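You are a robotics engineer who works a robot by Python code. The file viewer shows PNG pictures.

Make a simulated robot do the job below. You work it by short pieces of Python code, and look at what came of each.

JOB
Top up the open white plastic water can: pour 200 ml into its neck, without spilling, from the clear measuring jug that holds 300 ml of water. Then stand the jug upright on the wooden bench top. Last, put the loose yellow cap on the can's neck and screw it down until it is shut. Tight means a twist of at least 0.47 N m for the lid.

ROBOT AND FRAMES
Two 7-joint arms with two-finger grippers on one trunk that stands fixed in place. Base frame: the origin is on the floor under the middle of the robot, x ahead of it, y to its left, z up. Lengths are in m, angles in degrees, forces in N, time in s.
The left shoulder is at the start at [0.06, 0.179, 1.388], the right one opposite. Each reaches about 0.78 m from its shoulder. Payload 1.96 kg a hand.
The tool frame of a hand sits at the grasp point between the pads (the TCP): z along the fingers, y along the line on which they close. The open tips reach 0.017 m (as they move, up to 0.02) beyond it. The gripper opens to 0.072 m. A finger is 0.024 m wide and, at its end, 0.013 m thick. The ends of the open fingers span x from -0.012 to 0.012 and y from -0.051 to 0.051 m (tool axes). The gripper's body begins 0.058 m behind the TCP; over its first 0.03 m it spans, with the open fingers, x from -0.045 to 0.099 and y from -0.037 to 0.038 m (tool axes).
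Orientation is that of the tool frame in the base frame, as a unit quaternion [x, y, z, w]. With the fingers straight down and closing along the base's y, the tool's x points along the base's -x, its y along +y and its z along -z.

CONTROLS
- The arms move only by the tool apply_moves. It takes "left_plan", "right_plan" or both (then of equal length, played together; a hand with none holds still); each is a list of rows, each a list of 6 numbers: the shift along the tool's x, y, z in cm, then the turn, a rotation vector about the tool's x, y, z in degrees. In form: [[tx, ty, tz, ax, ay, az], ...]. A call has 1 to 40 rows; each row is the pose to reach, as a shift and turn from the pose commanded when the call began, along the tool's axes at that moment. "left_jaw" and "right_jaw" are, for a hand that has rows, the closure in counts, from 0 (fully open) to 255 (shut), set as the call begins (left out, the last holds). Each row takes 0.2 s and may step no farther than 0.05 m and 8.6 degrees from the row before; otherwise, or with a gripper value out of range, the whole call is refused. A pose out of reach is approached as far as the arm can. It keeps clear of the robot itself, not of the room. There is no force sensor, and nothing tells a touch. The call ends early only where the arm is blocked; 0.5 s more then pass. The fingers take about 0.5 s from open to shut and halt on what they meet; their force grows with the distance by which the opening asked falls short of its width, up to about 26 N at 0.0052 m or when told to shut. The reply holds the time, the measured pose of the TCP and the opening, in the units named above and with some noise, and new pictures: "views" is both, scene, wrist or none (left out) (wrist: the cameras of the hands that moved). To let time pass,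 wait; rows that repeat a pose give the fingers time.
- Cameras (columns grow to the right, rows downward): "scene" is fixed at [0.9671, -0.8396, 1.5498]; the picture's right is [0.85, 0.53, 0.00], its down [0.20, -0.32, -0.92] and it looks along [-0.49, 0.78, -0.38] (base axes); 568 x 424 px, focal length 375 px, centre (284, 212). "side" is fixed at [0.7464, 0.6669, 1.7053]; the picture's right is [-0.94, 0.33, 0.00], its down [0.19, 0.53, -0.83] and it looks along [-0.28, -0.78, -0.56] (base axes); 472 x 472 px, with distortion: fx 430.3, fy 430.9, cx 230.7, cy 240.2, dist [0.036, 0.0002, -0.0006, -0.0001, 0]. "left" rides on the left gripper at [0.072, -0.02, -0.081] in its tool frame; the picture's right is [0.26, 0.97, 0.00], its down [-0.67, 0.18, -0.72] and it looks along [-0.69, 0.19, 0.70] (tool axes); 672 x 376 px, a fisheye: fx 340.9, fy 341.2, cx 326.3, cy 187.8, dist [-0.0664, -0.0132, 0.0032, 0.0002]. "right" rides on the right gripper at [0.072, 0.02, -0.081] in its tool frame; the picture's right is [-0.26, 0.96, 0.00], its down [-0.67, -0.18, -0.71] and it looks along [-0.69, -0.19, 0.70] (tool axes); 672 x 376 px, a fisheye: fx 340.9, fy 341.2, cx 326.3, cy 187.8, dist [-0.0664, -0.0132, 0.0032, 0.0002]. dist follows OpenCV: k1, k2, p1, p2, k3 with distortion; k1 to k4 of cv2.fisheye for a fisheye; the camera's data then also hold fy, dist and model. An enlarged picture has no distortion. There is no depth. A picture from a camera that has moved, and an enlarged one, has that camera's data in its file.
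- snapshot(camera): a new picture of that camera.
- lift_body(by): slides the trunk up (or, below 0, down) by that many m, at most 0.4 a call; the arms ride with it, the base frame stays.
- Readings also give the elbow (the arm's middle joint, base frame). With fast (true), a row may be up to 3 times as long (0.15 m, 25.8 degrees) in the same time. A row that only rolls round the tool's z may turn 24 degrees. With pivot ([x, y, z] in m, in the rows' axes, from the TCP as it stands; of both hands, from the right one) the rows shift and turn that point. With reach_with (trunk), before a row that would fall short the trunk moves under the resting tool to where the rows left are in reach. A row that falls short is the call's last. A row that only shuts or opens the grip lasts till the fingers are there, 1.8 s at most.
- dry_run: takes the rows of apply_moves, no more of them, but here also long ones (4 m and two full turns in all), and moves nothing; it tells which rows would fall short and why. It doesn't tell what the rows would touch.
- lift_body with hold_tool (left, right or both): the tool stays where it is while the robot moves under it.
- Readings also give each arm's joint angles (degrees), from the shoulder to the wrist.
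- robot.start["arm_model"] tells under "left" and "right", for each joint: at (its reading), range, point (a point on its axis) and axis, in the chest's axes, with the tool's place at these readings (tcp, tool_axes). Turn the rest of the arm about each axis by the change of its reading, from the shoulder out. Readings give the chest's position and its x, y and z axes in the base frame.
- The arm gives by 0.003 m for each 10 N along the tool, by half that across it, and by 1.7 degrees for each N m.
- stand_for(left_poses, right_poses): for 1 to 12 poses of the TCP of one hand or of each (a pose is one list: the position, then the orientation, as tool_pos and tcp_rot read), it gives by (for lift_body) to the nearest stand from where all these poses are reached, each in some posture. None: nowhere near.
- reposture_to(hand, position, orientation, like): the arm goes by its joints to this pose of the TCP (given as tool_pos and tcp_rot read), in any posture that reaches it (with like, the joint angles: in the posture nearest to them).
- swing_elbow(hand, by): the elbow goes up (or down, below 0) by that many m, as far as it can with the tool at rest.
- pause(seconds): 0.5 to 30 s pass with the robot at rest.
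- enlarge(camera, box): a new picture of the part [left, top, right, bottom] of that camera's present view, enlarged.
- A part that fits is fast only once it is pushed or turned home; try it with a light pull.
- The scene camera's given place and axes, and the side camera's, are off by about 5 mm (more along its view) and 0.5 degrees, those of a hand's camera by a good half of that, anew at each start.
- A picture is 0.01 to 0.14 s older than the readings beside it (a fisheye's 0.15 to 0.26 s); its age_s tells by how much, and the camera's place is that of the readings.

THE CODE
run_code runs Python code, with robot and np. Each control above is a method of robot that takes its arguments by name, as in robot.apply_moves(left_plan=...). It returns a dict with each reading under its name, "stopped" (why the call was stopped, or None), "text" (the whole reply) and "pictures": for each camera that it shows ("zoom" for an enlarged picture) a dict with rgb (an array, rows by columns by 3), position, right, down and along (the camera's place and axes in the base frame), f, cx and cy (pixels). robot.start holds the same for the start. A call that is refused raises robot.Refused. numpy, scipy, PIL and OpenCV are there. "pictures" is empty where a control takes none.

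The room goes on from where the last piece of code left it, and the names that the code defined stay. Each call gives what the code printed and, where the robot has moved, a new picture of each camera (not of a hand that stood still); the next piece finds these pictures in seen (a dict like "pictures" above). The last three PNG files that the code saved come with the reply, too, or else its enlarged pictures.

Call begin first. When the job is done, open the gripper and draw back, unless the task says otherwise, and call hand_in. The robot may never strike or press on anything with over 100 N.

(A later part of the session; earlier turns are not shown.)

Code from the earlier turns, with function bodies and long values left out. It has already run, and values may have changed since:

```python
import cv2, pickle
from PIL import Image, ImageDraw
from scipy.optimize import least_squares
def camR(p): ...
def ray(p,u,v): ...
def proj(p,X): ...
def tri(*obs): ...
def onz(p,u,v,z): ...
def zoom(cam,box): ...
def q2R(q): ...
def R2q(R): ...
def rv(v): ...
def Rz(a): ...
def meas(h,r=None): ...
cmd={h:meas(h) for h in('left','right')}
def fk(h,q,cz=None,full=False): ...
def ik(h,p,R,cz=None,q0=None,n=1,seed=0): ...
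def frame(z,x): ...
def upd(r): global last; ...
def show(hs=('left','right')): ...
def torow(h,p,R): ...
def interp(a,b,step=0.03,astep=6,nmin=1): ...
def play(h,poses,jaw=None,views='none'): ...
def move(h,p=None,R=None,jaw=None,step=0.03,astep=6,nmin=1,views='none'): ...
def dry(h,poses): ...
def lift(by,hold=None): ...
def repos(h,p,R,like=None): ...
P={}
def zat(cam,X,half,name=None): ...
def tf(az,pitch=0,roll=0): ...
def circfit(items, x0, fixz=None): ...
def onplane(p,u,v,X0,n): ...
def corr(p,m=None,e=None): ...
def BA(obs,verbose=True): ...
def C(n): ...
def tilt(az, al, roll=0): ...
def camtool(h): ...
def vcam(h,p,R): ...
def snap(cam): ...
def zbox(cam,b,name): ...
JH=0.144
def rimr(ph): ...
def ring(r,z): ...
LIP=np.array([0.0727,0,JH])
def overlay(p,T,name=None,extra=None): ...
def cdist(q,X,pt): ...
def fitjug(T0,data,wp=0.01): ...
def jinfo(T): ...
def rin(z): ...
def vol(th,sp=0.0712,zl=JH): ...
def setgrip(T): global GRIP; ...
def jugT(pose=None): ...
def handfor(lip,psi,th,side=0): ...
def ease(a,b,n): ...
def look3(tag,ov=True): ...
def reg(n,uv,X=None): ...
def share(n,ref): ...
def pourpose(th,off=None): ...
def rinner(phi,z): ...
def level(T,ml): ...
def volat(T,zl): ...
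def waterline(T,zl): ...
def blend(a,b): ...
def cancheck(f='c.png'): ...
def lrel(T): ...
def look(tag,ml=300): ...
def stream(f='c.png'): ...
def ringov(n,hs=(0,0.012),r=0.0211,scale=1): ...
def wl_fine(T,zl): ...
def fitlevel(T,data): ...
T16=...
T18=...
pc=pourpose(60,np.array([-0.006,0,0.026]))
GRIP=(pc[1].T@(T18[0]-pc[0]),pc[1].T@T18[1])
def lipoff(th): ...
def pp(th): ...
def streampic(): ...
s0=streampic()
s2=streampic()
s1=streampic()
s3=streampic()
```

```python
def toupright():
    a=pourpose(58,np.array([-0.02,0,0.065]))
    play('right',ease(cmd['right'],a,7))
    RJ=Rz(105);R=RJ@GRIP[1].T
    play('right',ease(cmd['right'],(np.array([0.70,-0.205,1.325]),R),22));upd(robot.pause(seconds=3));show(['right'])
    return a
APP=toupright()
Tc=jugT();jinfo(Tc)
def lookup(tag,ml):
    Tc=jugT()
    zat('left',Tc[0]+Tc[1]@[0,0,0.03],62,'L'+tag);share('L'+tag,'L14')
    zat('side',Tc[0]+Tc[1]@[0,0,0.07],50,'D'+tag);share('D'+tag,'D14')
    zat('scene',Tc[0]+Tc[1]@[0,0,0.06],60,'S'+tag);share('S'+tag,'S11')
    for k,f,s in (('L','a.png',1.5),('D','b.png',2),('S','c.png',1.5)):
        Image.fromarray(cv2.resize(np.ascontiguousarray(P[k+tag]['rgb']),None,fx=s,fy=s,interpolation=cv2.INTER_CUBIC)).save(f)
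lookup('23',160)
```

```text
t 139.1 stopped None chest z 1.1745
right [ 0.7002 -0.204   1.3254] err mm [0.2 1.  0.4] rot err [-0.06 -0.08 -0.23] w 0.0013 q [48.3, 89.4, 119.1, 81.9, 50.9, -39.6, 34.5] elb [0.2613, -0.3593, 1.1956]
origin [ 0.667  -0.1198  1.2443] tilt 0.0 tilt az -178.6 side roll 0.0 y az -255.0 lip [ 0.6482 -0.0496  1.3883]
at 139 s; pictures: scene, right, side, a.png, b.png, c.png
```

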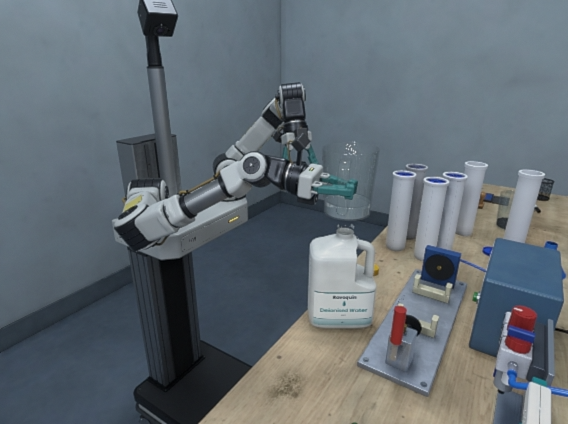

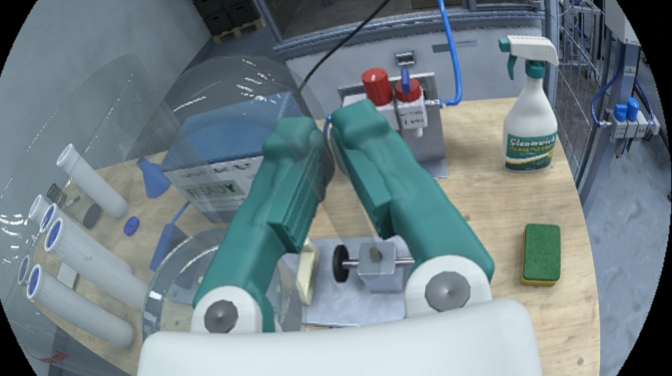

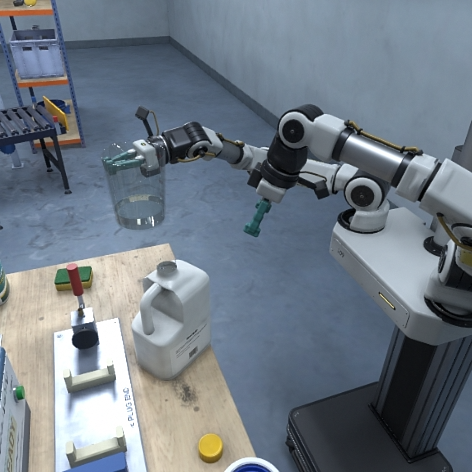

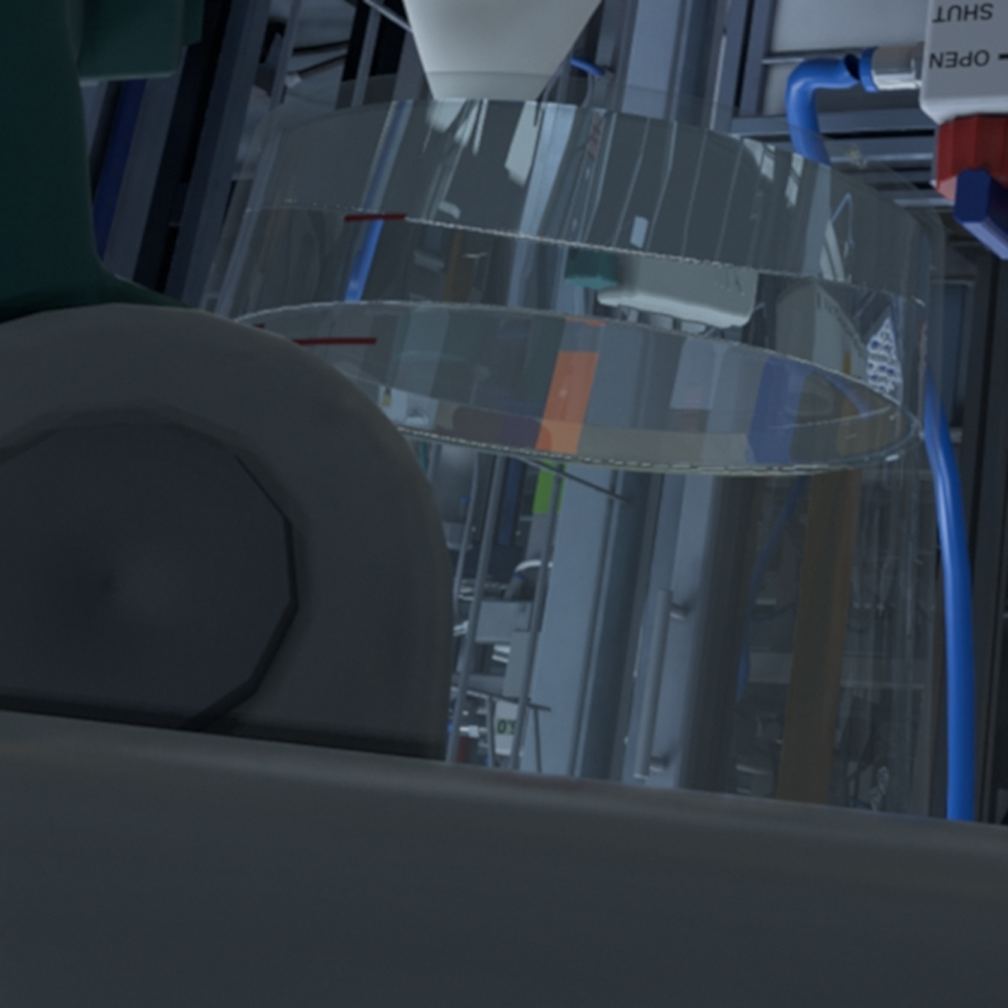

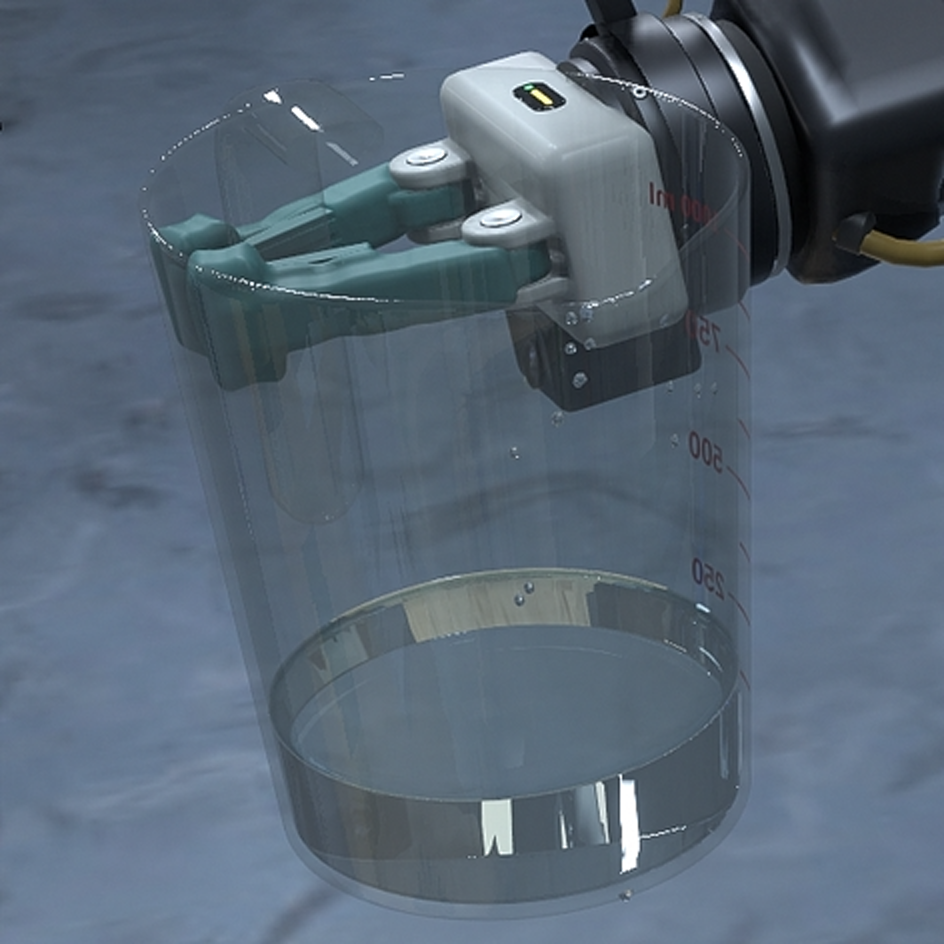

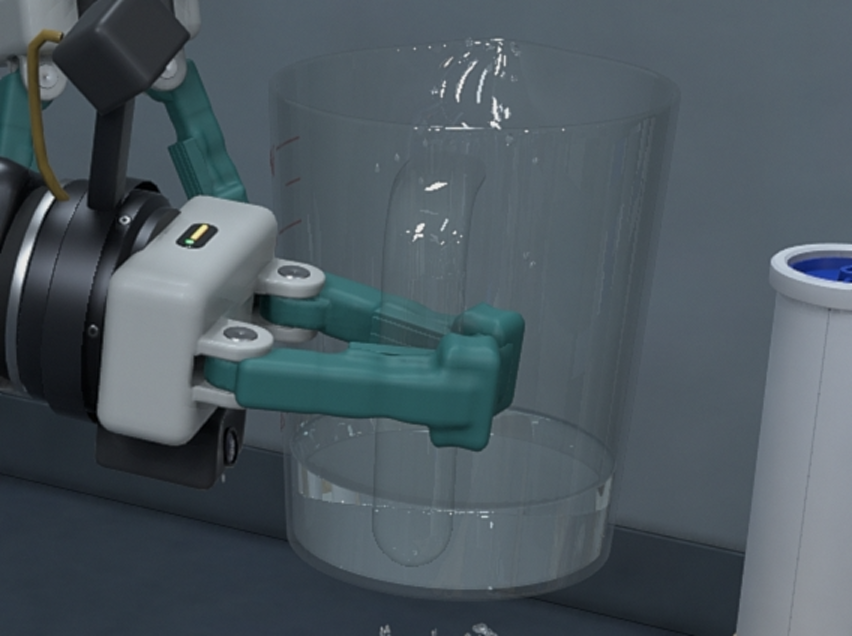

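```python
def sc(d,s):
    return {k:([(a/s,b/s) for a,b in v] if isinstance(v,list) else (v[0]/s,v[1]/s)) for k,v in d.items()}
T23=fitjug(jugT(),{'L23':sc(dict(m125a=(405,216),m125b=(346,218),m250a=(376,341)),1.5),
 'D23':sc(dict(m750b=(724,349),m500b=(725,469),m250b=(727,594),rim=[(140,200),(200,130),(385,76),(600,80),(748,170),(330,295),(610,302)]),2),
 'S23':sc(dict(rim=[(271,88),(679,95),(470,129),(400,49)],lip=(495,39),m1000a=(299,137)),1.5)})
jinfo(T23)
for d in ({'L23':sc(dict(wall=[(360,302),(560,316),(800,362),(600,462),(780,473)]),1.5)},{'D23':sc(dict(wall=[(520,569),(490,799),(350,612),(650,765),(340,778),(660,590)]),2)},{'S23':sc(dict(wall=[(450,512),(540,413),(560,497),(350,495)]),1.5)}):
    zl=fitlevel(T23,d)
ex=waterline(T23,zl)
overlay('L23',T23,'a.png',ex);overlay('D23',T23,'b.png',ex);overlay('S23',T23,'c.png',ex);
```

```text
res mm [-0.3 -1.   0.2 -1.6 -0.6 -0.8 -0.5  0.  -0.4  0.3 -0.4  0.6  0.3  0.1
 -0.1 -0.1 -1.8  0.9  0.3  0.2 -1.6 -1.1  2.1  0.8 -0.7 -0.6 -1.3]
origin [ 0.6672 -0.1174  1.2384] tilt 1.12 tilt az 177.1 side roll -1.06 y az -253.6 lip [ 0.6439 -0.0475  1.3819]
res px [-0.3  0.3 -2.5  0.5 -3.4] vol 207.42 head over lip mm -113.1236533428881
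res px [-1.9 -0.7 -0.3 -3.7  1.1 -0.9] vol 197.734 head over lip mm -114.38732766324789
res px [-1.9 -1.5  2.5 -1.9] vol 201.413 head over lip mm -113.8598658030996
at 139 s; pictures: a.png, b.png, c.png
```

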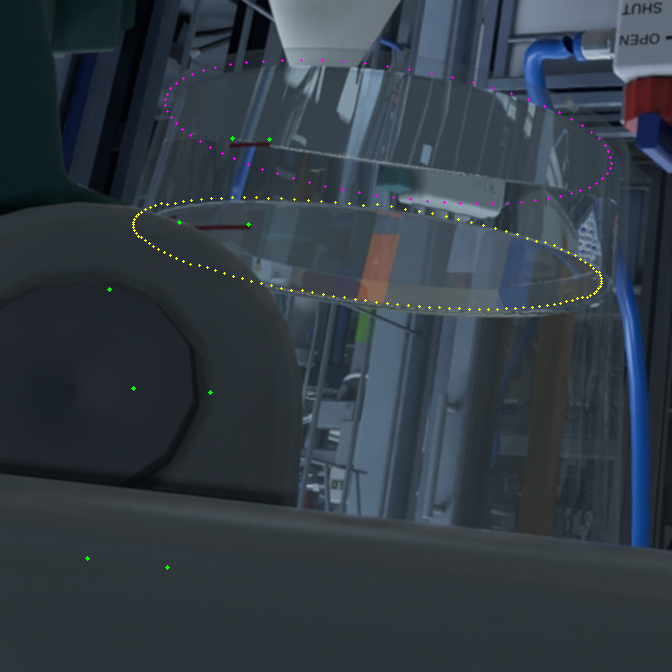

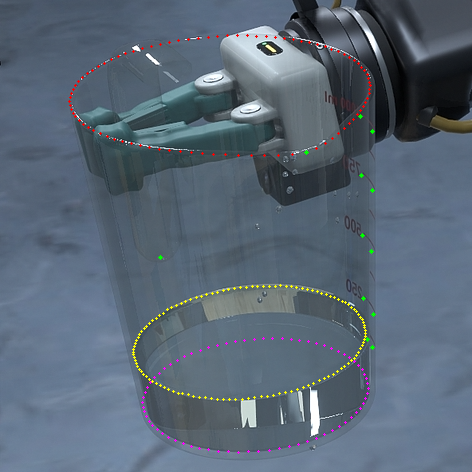

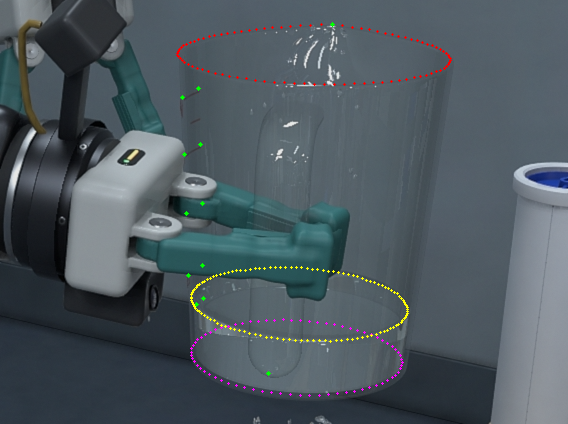

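```python
def topour():
    play('right',ease(cmd['right'],APP,22))
    play('right',ease(cmd['right'],pourpose(62,np.array([-0.005,0,0.031])),9));upd(robot.pause(seconds=1.5));show(['right'])
topour()
look('24',160)
```

```text
t 148.3 stopped None chest z 1.1776
right [ 0.6968 -0.1668  1.3034] err mm [0.1 0.2 1.1] rot err [ 0.07 -0.01  0.31] w 0.0013 q [52.7, 82.5, 103.7, 87.3, 38.0, -23.7, -1.2] elb [0.2458, -0.3686, 1.222]
at 148 s; pictures: scene, right, side, a.png, b.png
```

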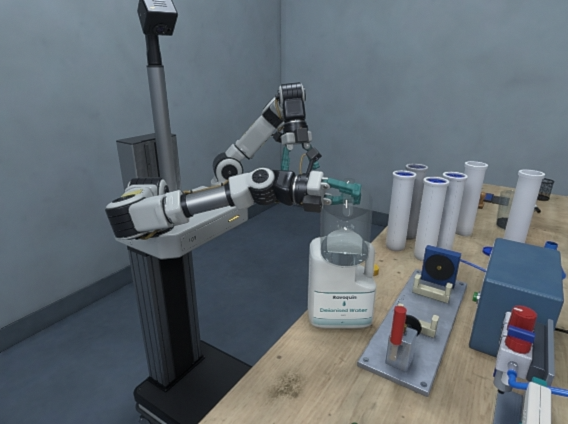

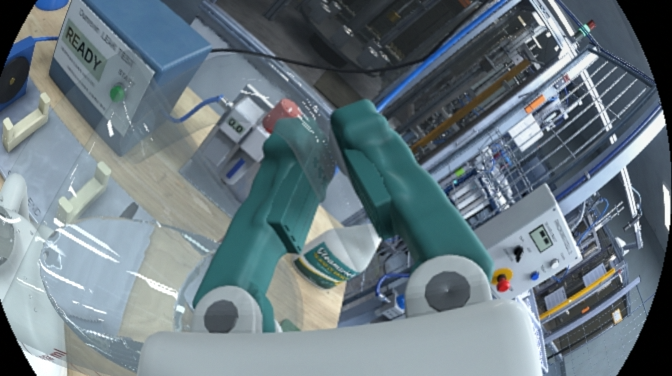

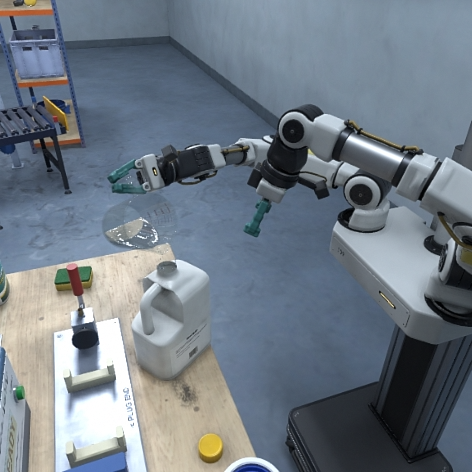

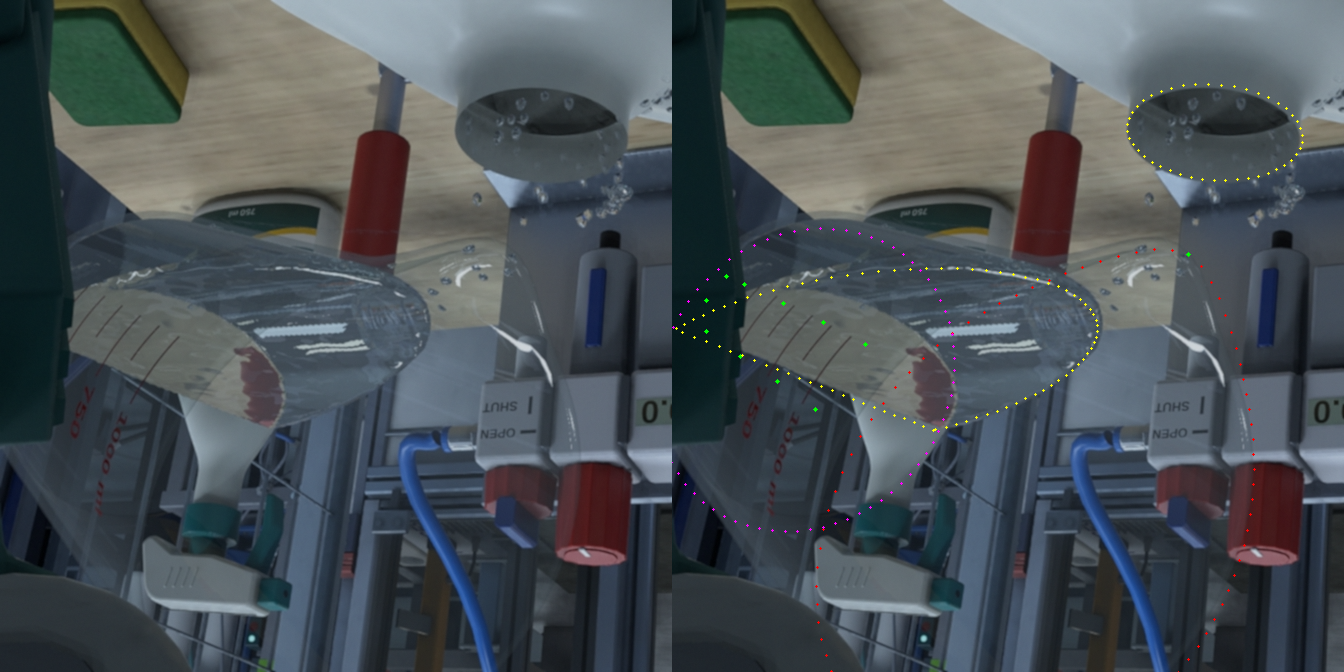

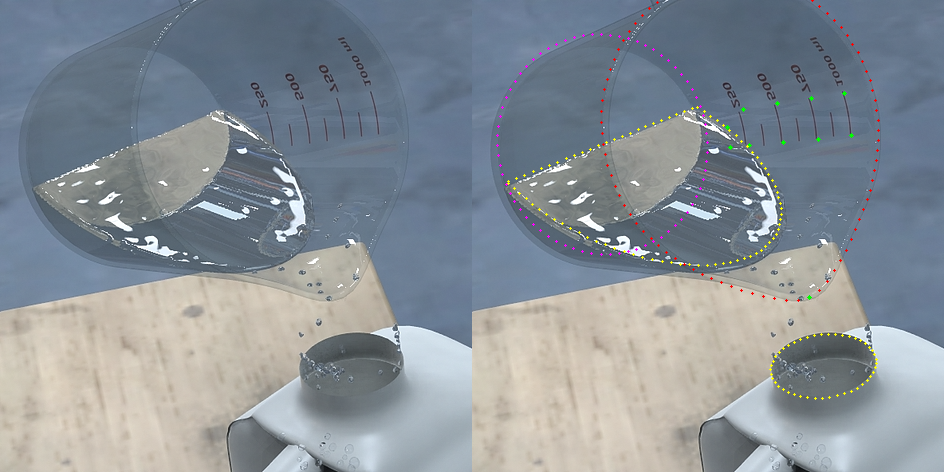

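```python
T24=fitjug(jugT(),{'L24':dict(m1000a=(180,337),m1000b=(131,399),m750a=(139,315),m750b=(94,371),rim=[(579,430),(530,268),(470,241)]),'D24':dict(m1000a=(379,135),m1000b=(372,93),m750a=(345,139),m750b=(339,98),m500a=(310,143),m500b=(305,103),rim=[(408,130),(136,130),(150,45),(365,255),(335,299)])})
jinfo(T24);lrel(T24)
```

```text
res mm [ 0.6 -0.5  0.2  0.2  0.8  0.1  0.4  0.8 -1.9 -1.3 -0.4  0.   0.2  0.3
  0.   0.1 -0.  -0.1  0.2 -0.3 -0.2 -0.3  0.4 -0.3  0.8 -0.8  2.5 -0.5]
origin [ 0.6991 -0.1988  1.1834] tilt 62.22 tilt az 113.1 side roll -0.75 y az -247.3 lip [ 0.6369 -0.05    1.1862]
lip rel mm [-6.9  1.8 29.6]
at 148 s; pictures: none, as the robot has not moved
```

```python
setgrip(T24)
def lipoff(th): return np.array([-0.0065,0.0005,0.012+0.017*np.tan(np.radians(80.5-th))+0.0045])
play('right',ease(cmd['right'],pp(64),6))
play('right',[pp(t) for t in np.linspace(64.3,69,17)]);s0=streampic()
play('right',[pp(t) for t in np.linspace(69.3,72.5,13)]);s1=streampic();show(['right'])
play('right',[pp(t) for t in np.linspace(71.5,64,6)]);upd(robot.pause(seconds=1));s3=streampic()
look('25',110)
Image.fromarray(np.vstack([s0,s1,s3])).save('c.png')
```

```text
t 158.2 stopped None chest z 1.1779
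right [ 0.6901 -0.1463  1.3132] err mm [ 0.9 -1.2  0.2] rot err [ 0.17  0.41 -0.05] w 0.0005 q [51.3, 79.7, 103.2, 89.0, 34.2, -27.3, -4.7] elb [0.2529, -0.3655, 1.2318]
at 162 s; pictures: scene, right, side, a.png, b.png, c.png
```

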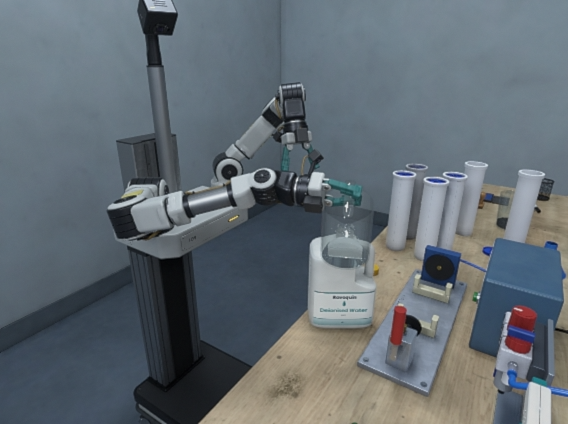

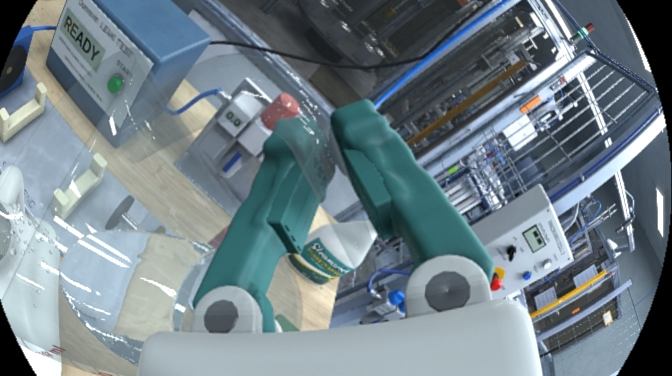

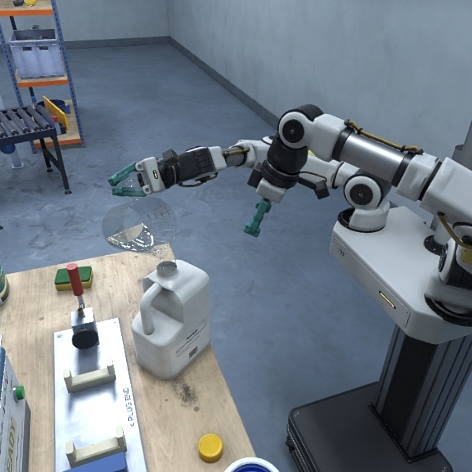

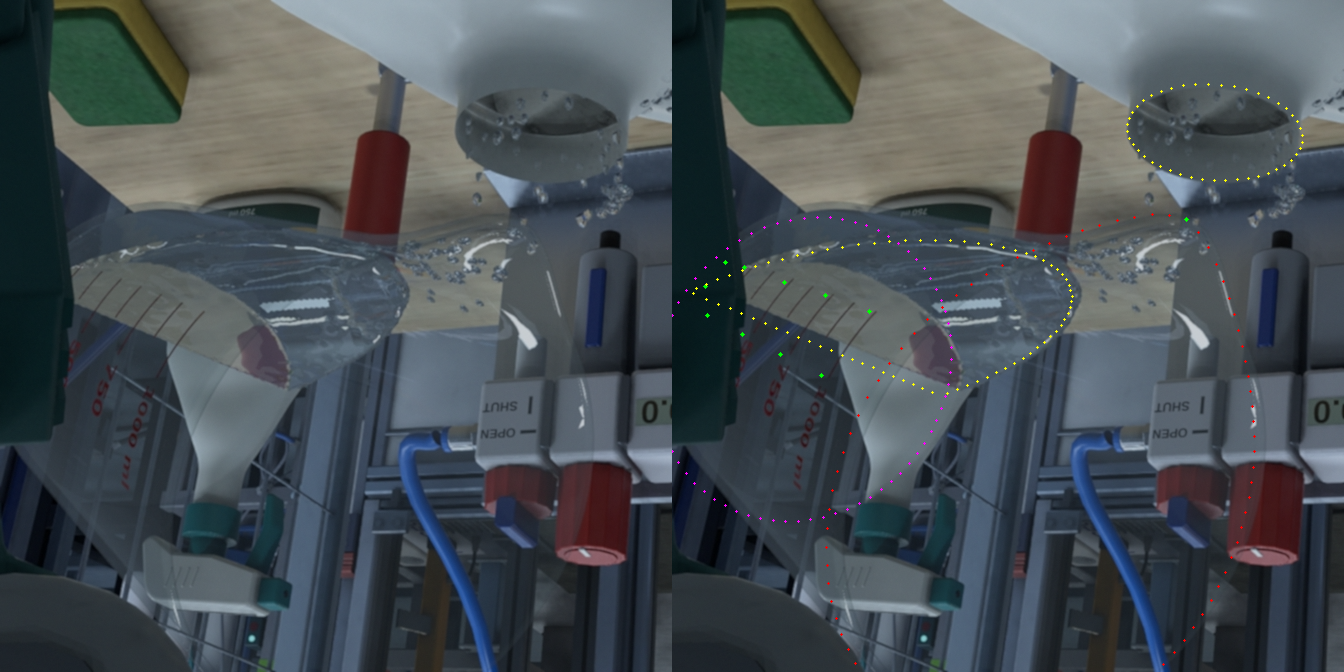

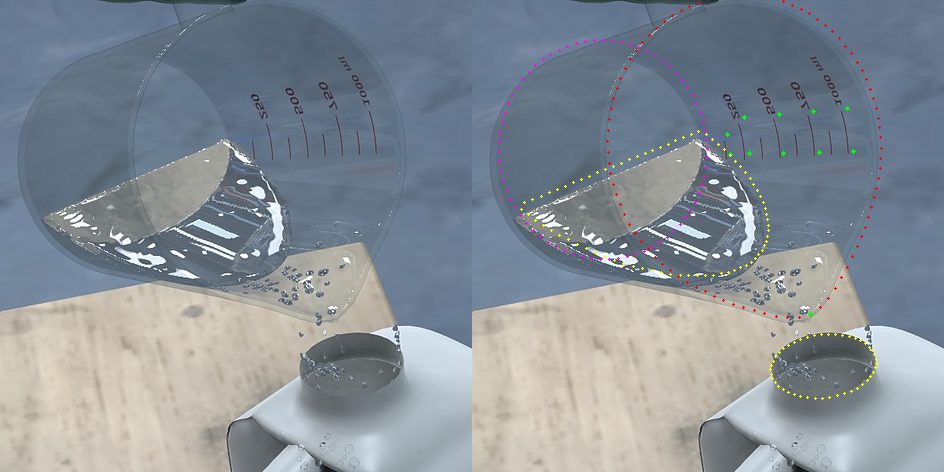

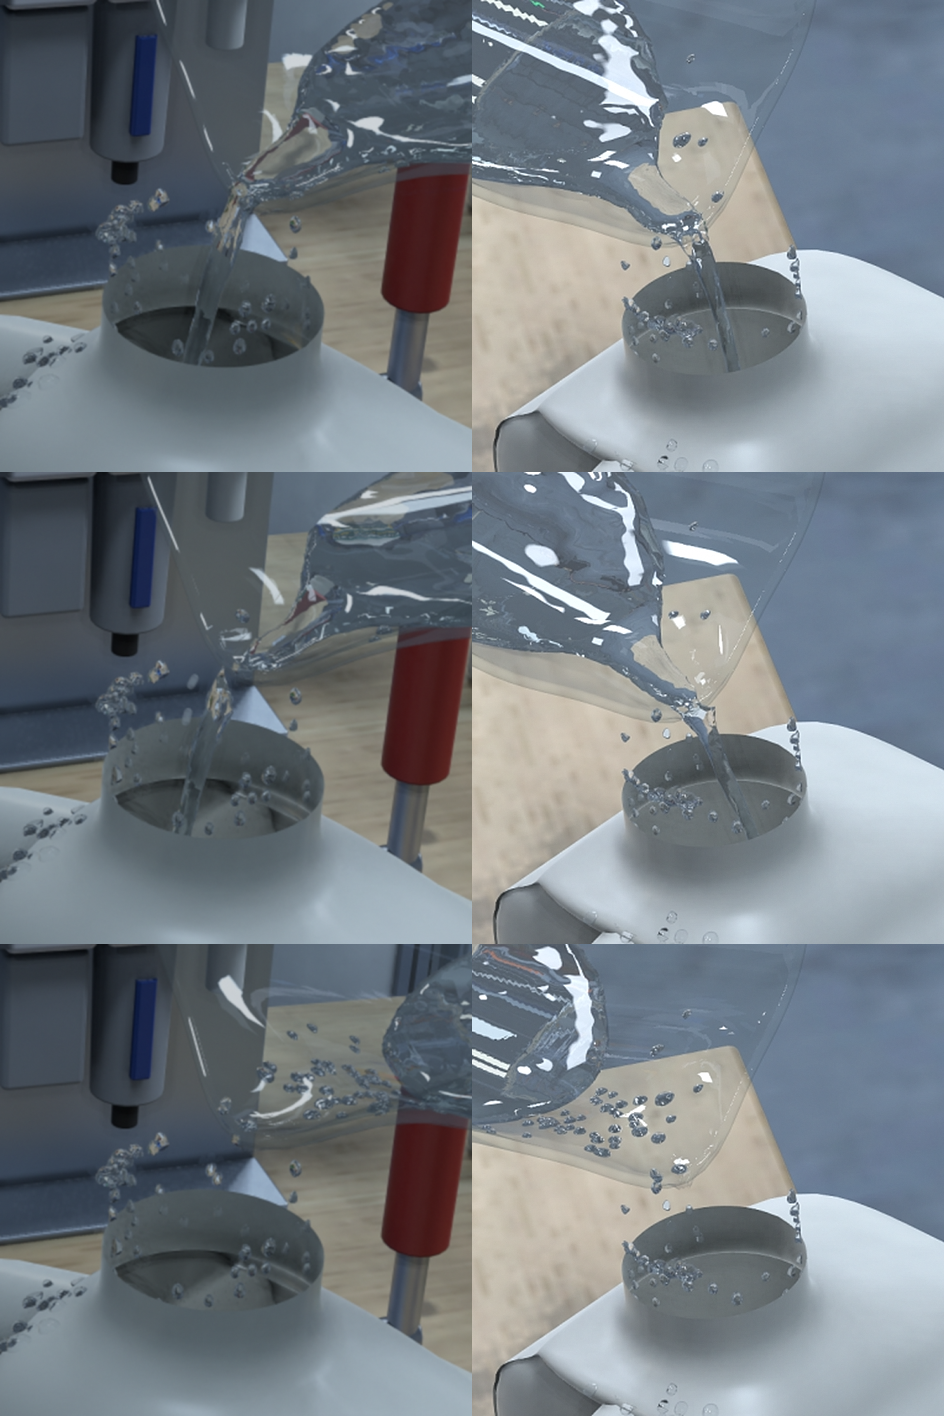

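```python
APP=toupright()
lookup('26',120)
```

```text
t 171.8 stopped None chest z 1.1747
right [ 0.7002 -0.2038  1.326 ] err mm [0.2 1.2 1. ] rot err [-0.19  0.12  0.04] w 0.0013 q [48.6, 88.1, 118.3, 81.1, 54.0, -39.5, 33.2] elb [0.2606, -0.3592, 1.1993]
at 172 s; pictures: scene, right, side, a.png, b.png, c.png
```

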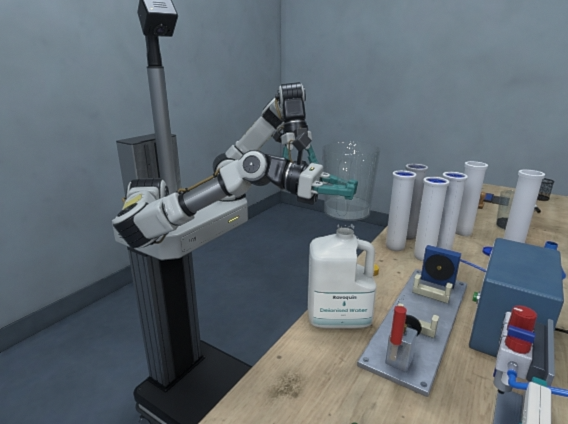

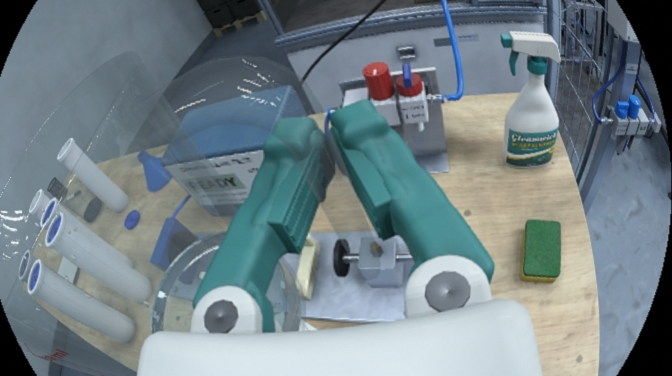

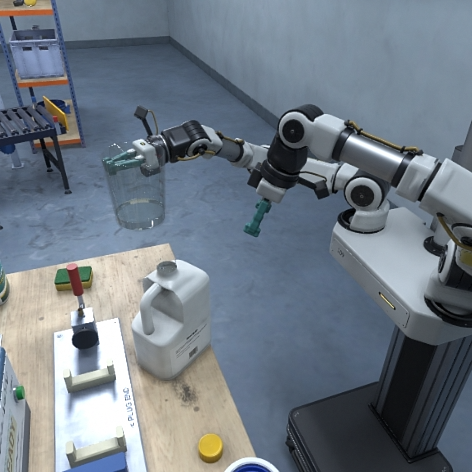

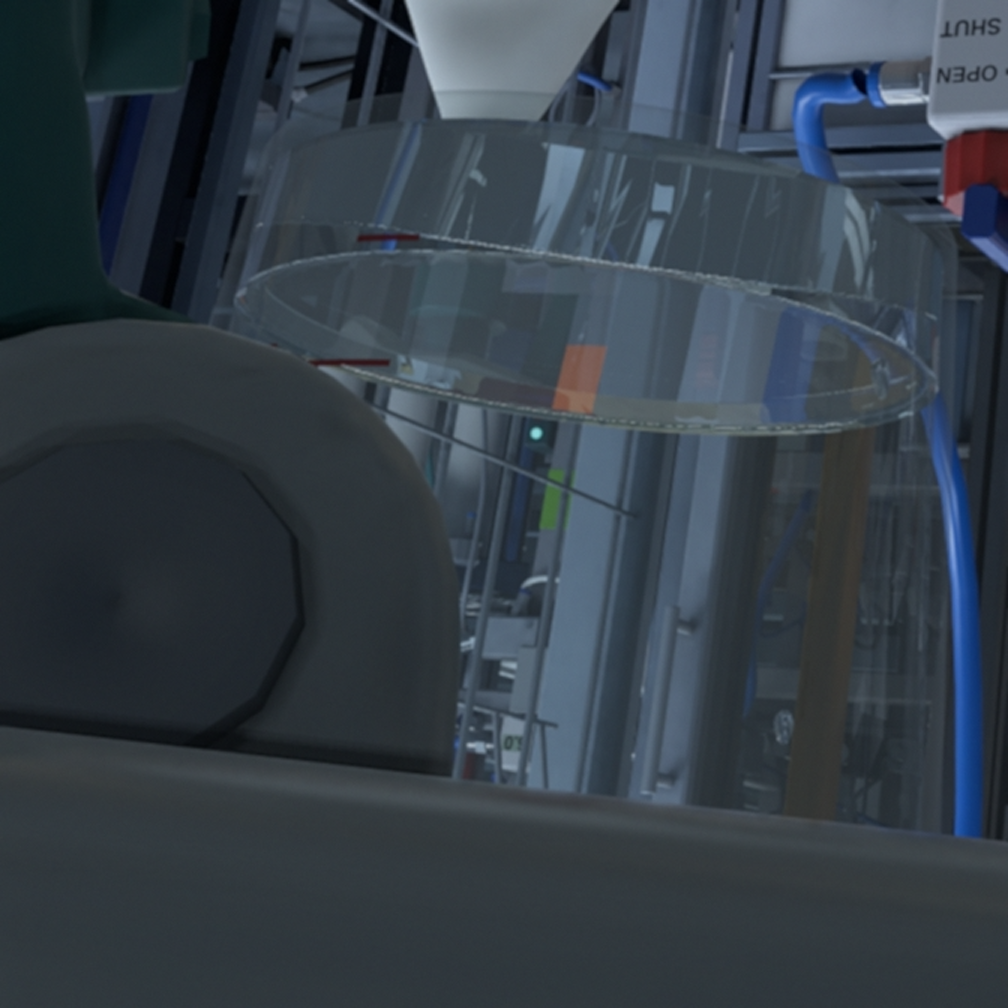

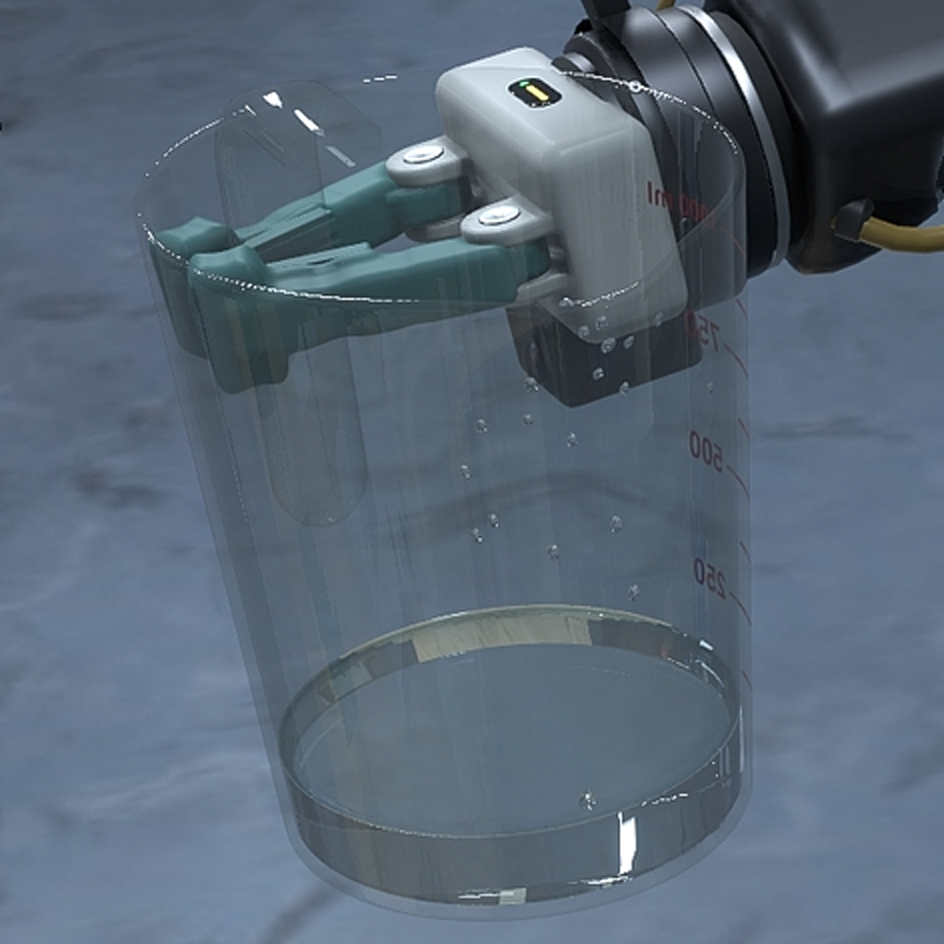

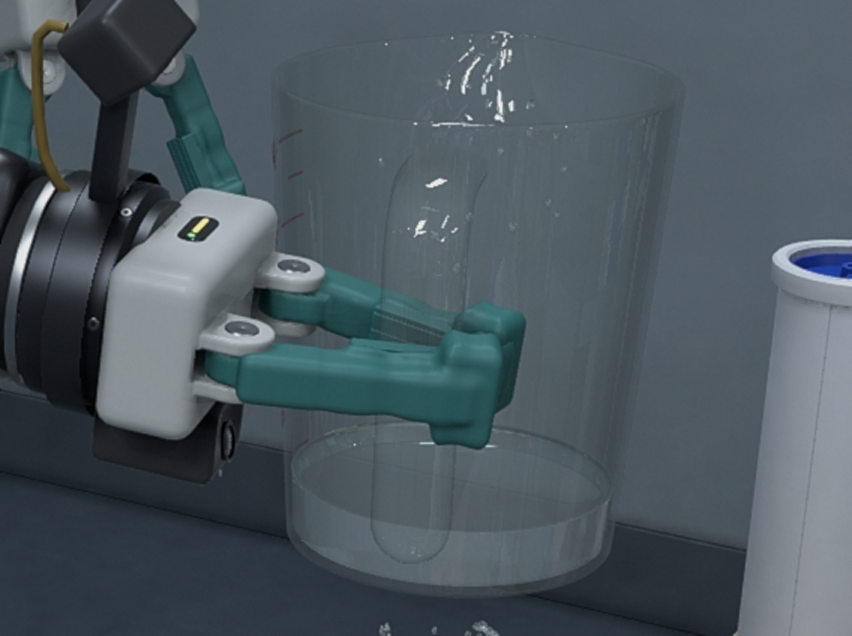

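```python
T26=fitjug(jugT(),{'L26':sc(dict(m125a=(418,237),m125b=(359,238),m250a=(389,362)),1.5),
 'D26':sc(dict(m750b=(723,347),m500b=(725,468),m250b=(728,594),rim=[(136,203),(195,131),(380,78),(600,78),(745,170),(330,297),(610,300)]),2),
 'S26':sc(dict(rim=[(273,82),(684,92),(470,124),(400,41)],lip=(500,33),m1000a=(302,129)),1.5)})
jinfo(T26)
for d in ({'L26':sc(dict(wall=[(385,252),(560,258),(800,301),(600,421),(780,433)]),1.5)},{'D26':sc(dict(wall=[(530,605),(490,837),(360,645),(650,803),(340,812),(660,622)]),2)},{'S26':sc(dict(wall=[(450,533),(540,435),(560,519),(350,516)]),1.5)}):
    zl=fitlevel(T26,d)
```

```text
res mm [-0.3 -1.1  0.1 -1.6 -0.6 -0.7 -0.4  0.2 -0.4  0.4 -0.3  0.4  0.3 -0.2
  0.2 -0.4 -2.   0.7  0.2 -0.1 -1.8 -1.   1.7  0.8 -0.9 -0.6 -1.1]
origin [ 0.6669 -0.1165  1.2387] tilt 0.66 tilt az -176.5 side roll -0.64 y az -254.0 lip [ 0.6452 -0.0468  1.3825]
res px [ 1.3 -0.7 -4.5 -0.4 -4.1] vol 137.916 head over lip mm -122.63017192619907
res px [-1.9 -1.8 -1.2 -4.2  0.3 -2.4] vol 131.422 head over lip mm -123.50927453329331
res px [-1.3 -1.   2.  -1.5] vol 138.198 head over lip mm -122.59045348332842
at 172 s; pictures: none, as the robot has not moved
```

```python
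play('right',ease(cmd['right'],APP,22))
play('right',ease(cmd['right'],pourpose(67,np.array([-0.0065,0.0005,0.027])),11));upd(robot.pause(seconds=1.5));show(['right'])
look('27',105)
```

```text
t 180.7 stopped None chest z 1.1768
right [ 0.6939 -0.1559  1.3104] err mm [-0.   1.   0.3] rot err [ 0.11  0.05 -0.07] w 0.0001 q [51.6, 80.8, 103.8, 87.7, 36.9, -26.4, -3.4] elb [0.2499, -0.3655, 1.2303]
at 181 s; pictures: scene, right, side, a.png, b.png
```

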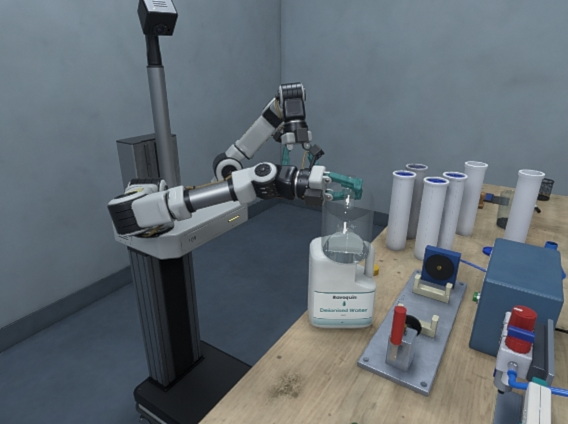

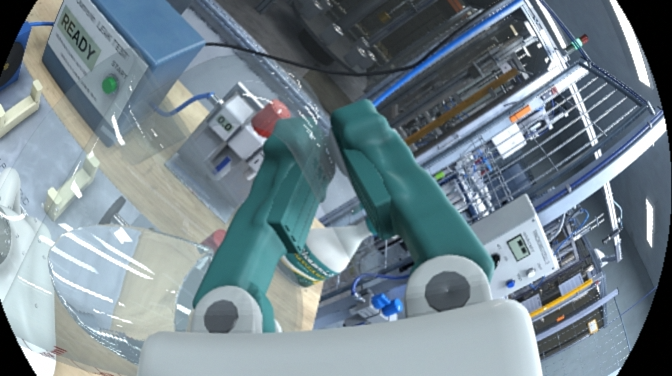

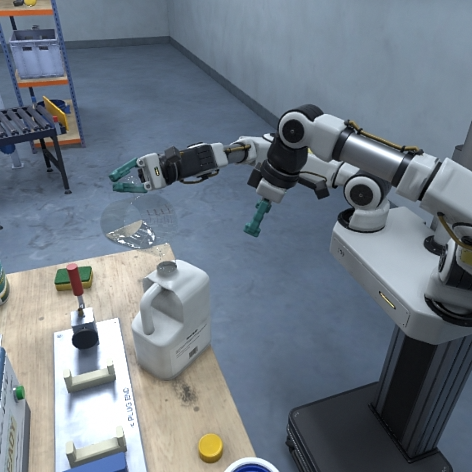

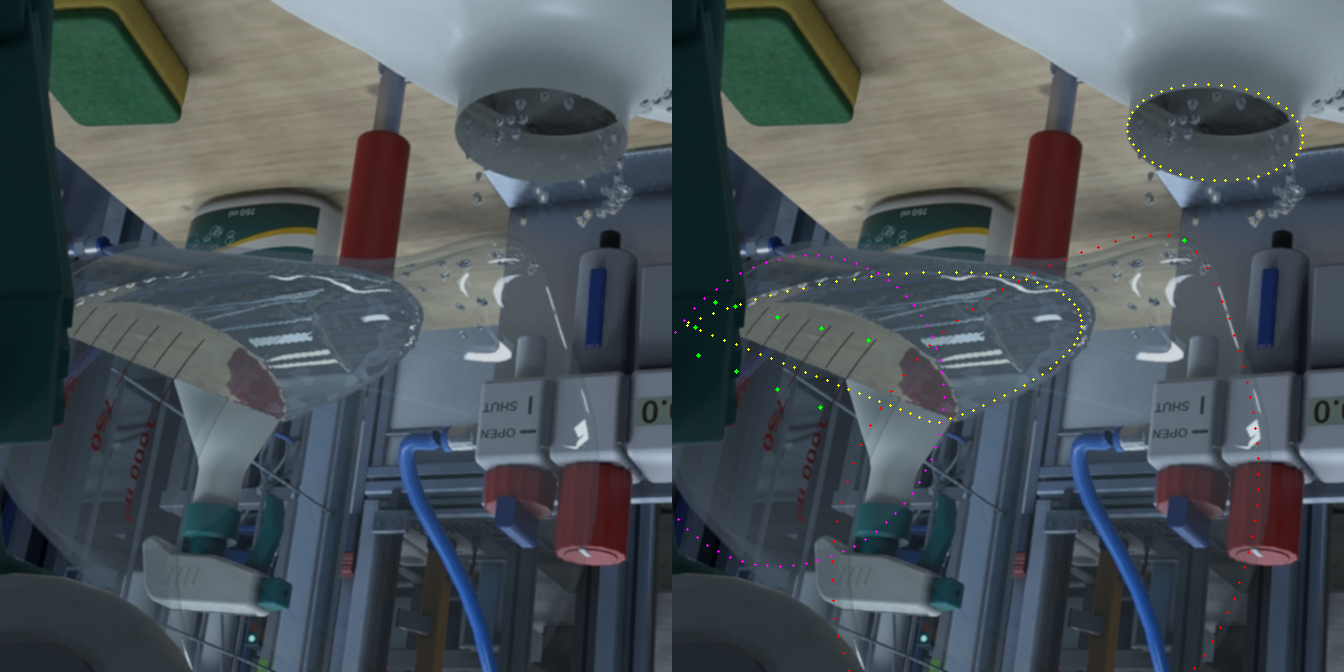

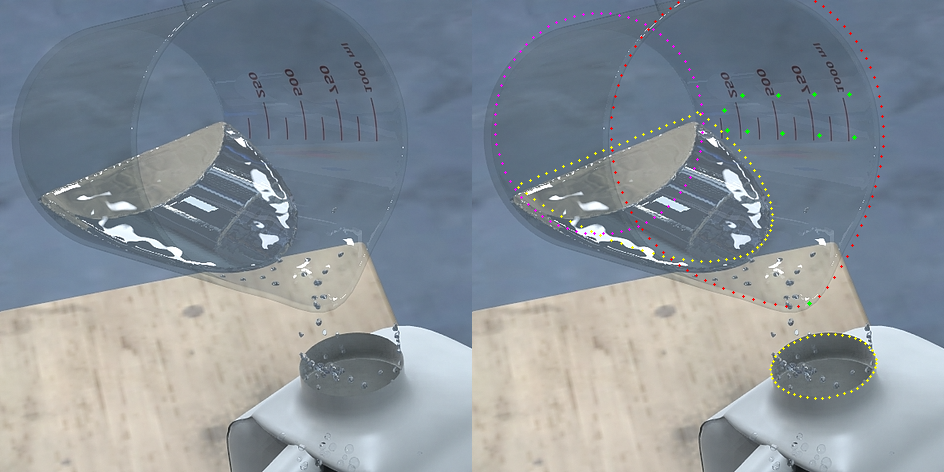

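```python
T25=fitjug(jugT(pp(64)),{'L25':dict(m1000a=(204,311),m1000b=(154,374),m750a=(163,294),m750b=(116,353)),'D25':dict(m1000a=(376,154),m1000b=(372,111),m750a=(342,156),m750b=(339,114),m500a=(307,157),m500b=(303,116),rim=[(405,150),(128,150),(140,85),(358,280),(322,320)])})
jinfo(T25);lrel(T25);print('cmd 64',lipoff(64))
T27=fitjug(jugT(),{'L27':dict(m1000a=(202,339),m1000b=(153,405),m750a=(158,324),m750b=(113,385)),'D27':dict(m1000a=(376,141),m1000b=(372,98),m750a=(340,141),m750b=(337,98),m500a=(304,140),m500b=(301,99),rim=[(407,140),(132,135),(150,60),(360,265),(325,310)])})
jinfo(T27);lrel(T27);print('cmd 67, -6.5 .5 27')
```

```text
res mm [ 0.5 -0.1  0.6 -0.1 -0.6  0.3 -0.3 -0.1 -0.1  0.2 -0.3  0.4  0.2 -0.3
 -0.5  0.2  0.1 -0.6  0.3  0.5 -0.6 -0.6  0.3  0.8 -0.9]
origin [ 0.6997 -0.1997  1.1809] tilt 64.11 tilt az 111.6 side roll -1.49 y az -249.1 lip [ 0.6422 -0.049   1.1784]
lip rel mm [-7.9 -3.5 21.8]
cmd 64 [-0.0065  0.0005  0.0215]
res mm [ 0.3 -0.3  0.5 -0.4 -0.3  0.4 -0.2 -0.  -0.1  0.1 -0.1  0.2  0.4 -0.4
 -0.2  0.5  0.  -0.7 -0.1  0.3 -0.9 -0.2  0.2  1.2 -1.2]
origin [ 0.701  -0.1986  1.1929] tilt 66.59 tilt az 112.3 side roll -1.28 y az -248.2 lip [ 0.6415 -0.0489  1.1834]
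lip rel mm [-7.6 -2.9 26.8]
cmd 67, -6.5 .5 27
at 181 s; pictures: none, as the robot has not moved
```

```python
setgrip(T27)
def lipoff(th): return np.array([-0.008,-0.001,0.012+0.017*np.tan(np.radians(80.5-th))+0.005])
play('right',ease(cmd['right'],pp(68.5),6))
play('right',[pp(t) for t in np.linspace(68.8,72,12)]);s0=streampic()
play('right',[pp(t) for t in np.linspace(72.25,75.2,12)]);s1=streampic();show(['right'])
play('right',[pp(t) for t in np.linspace(74.2,66,6)]);upd(robot.pause(seconds=1));s3=streampic()
APP=toupright()
lookup('28',100)
Image.fromarray(np.vstack([s0,s1,s3])).save('c.png')
```

```text
t 188.9 stopped None chest z 1.1768
right [ 0.6883 -0.1369  1.3165] err mm [ 0.5  1.  -1.6] rot err [0.41 0.14 0.1 ] w 0.0001 q [51.1, 76.7, 101.8, 88.9, 35.8, -27.3, -6.1] elb [0.2492, -0.3615, 1.245]
t 202.7 stopped None chest z 1.177
right [ 0.7002 -0.203   1.3247] err mm [ 0.2  2.  -0.3] rot err [ 0.21 -0.1   0.08] w 0.0001 q [49.8, 86.5, 115.9, 80.8, 57.3, -36.8, 32.6] elb [0.2572, -0.3624, 1.211]
at 203 s; pictures: scene, right, side, a.png, b.png, c.png
```

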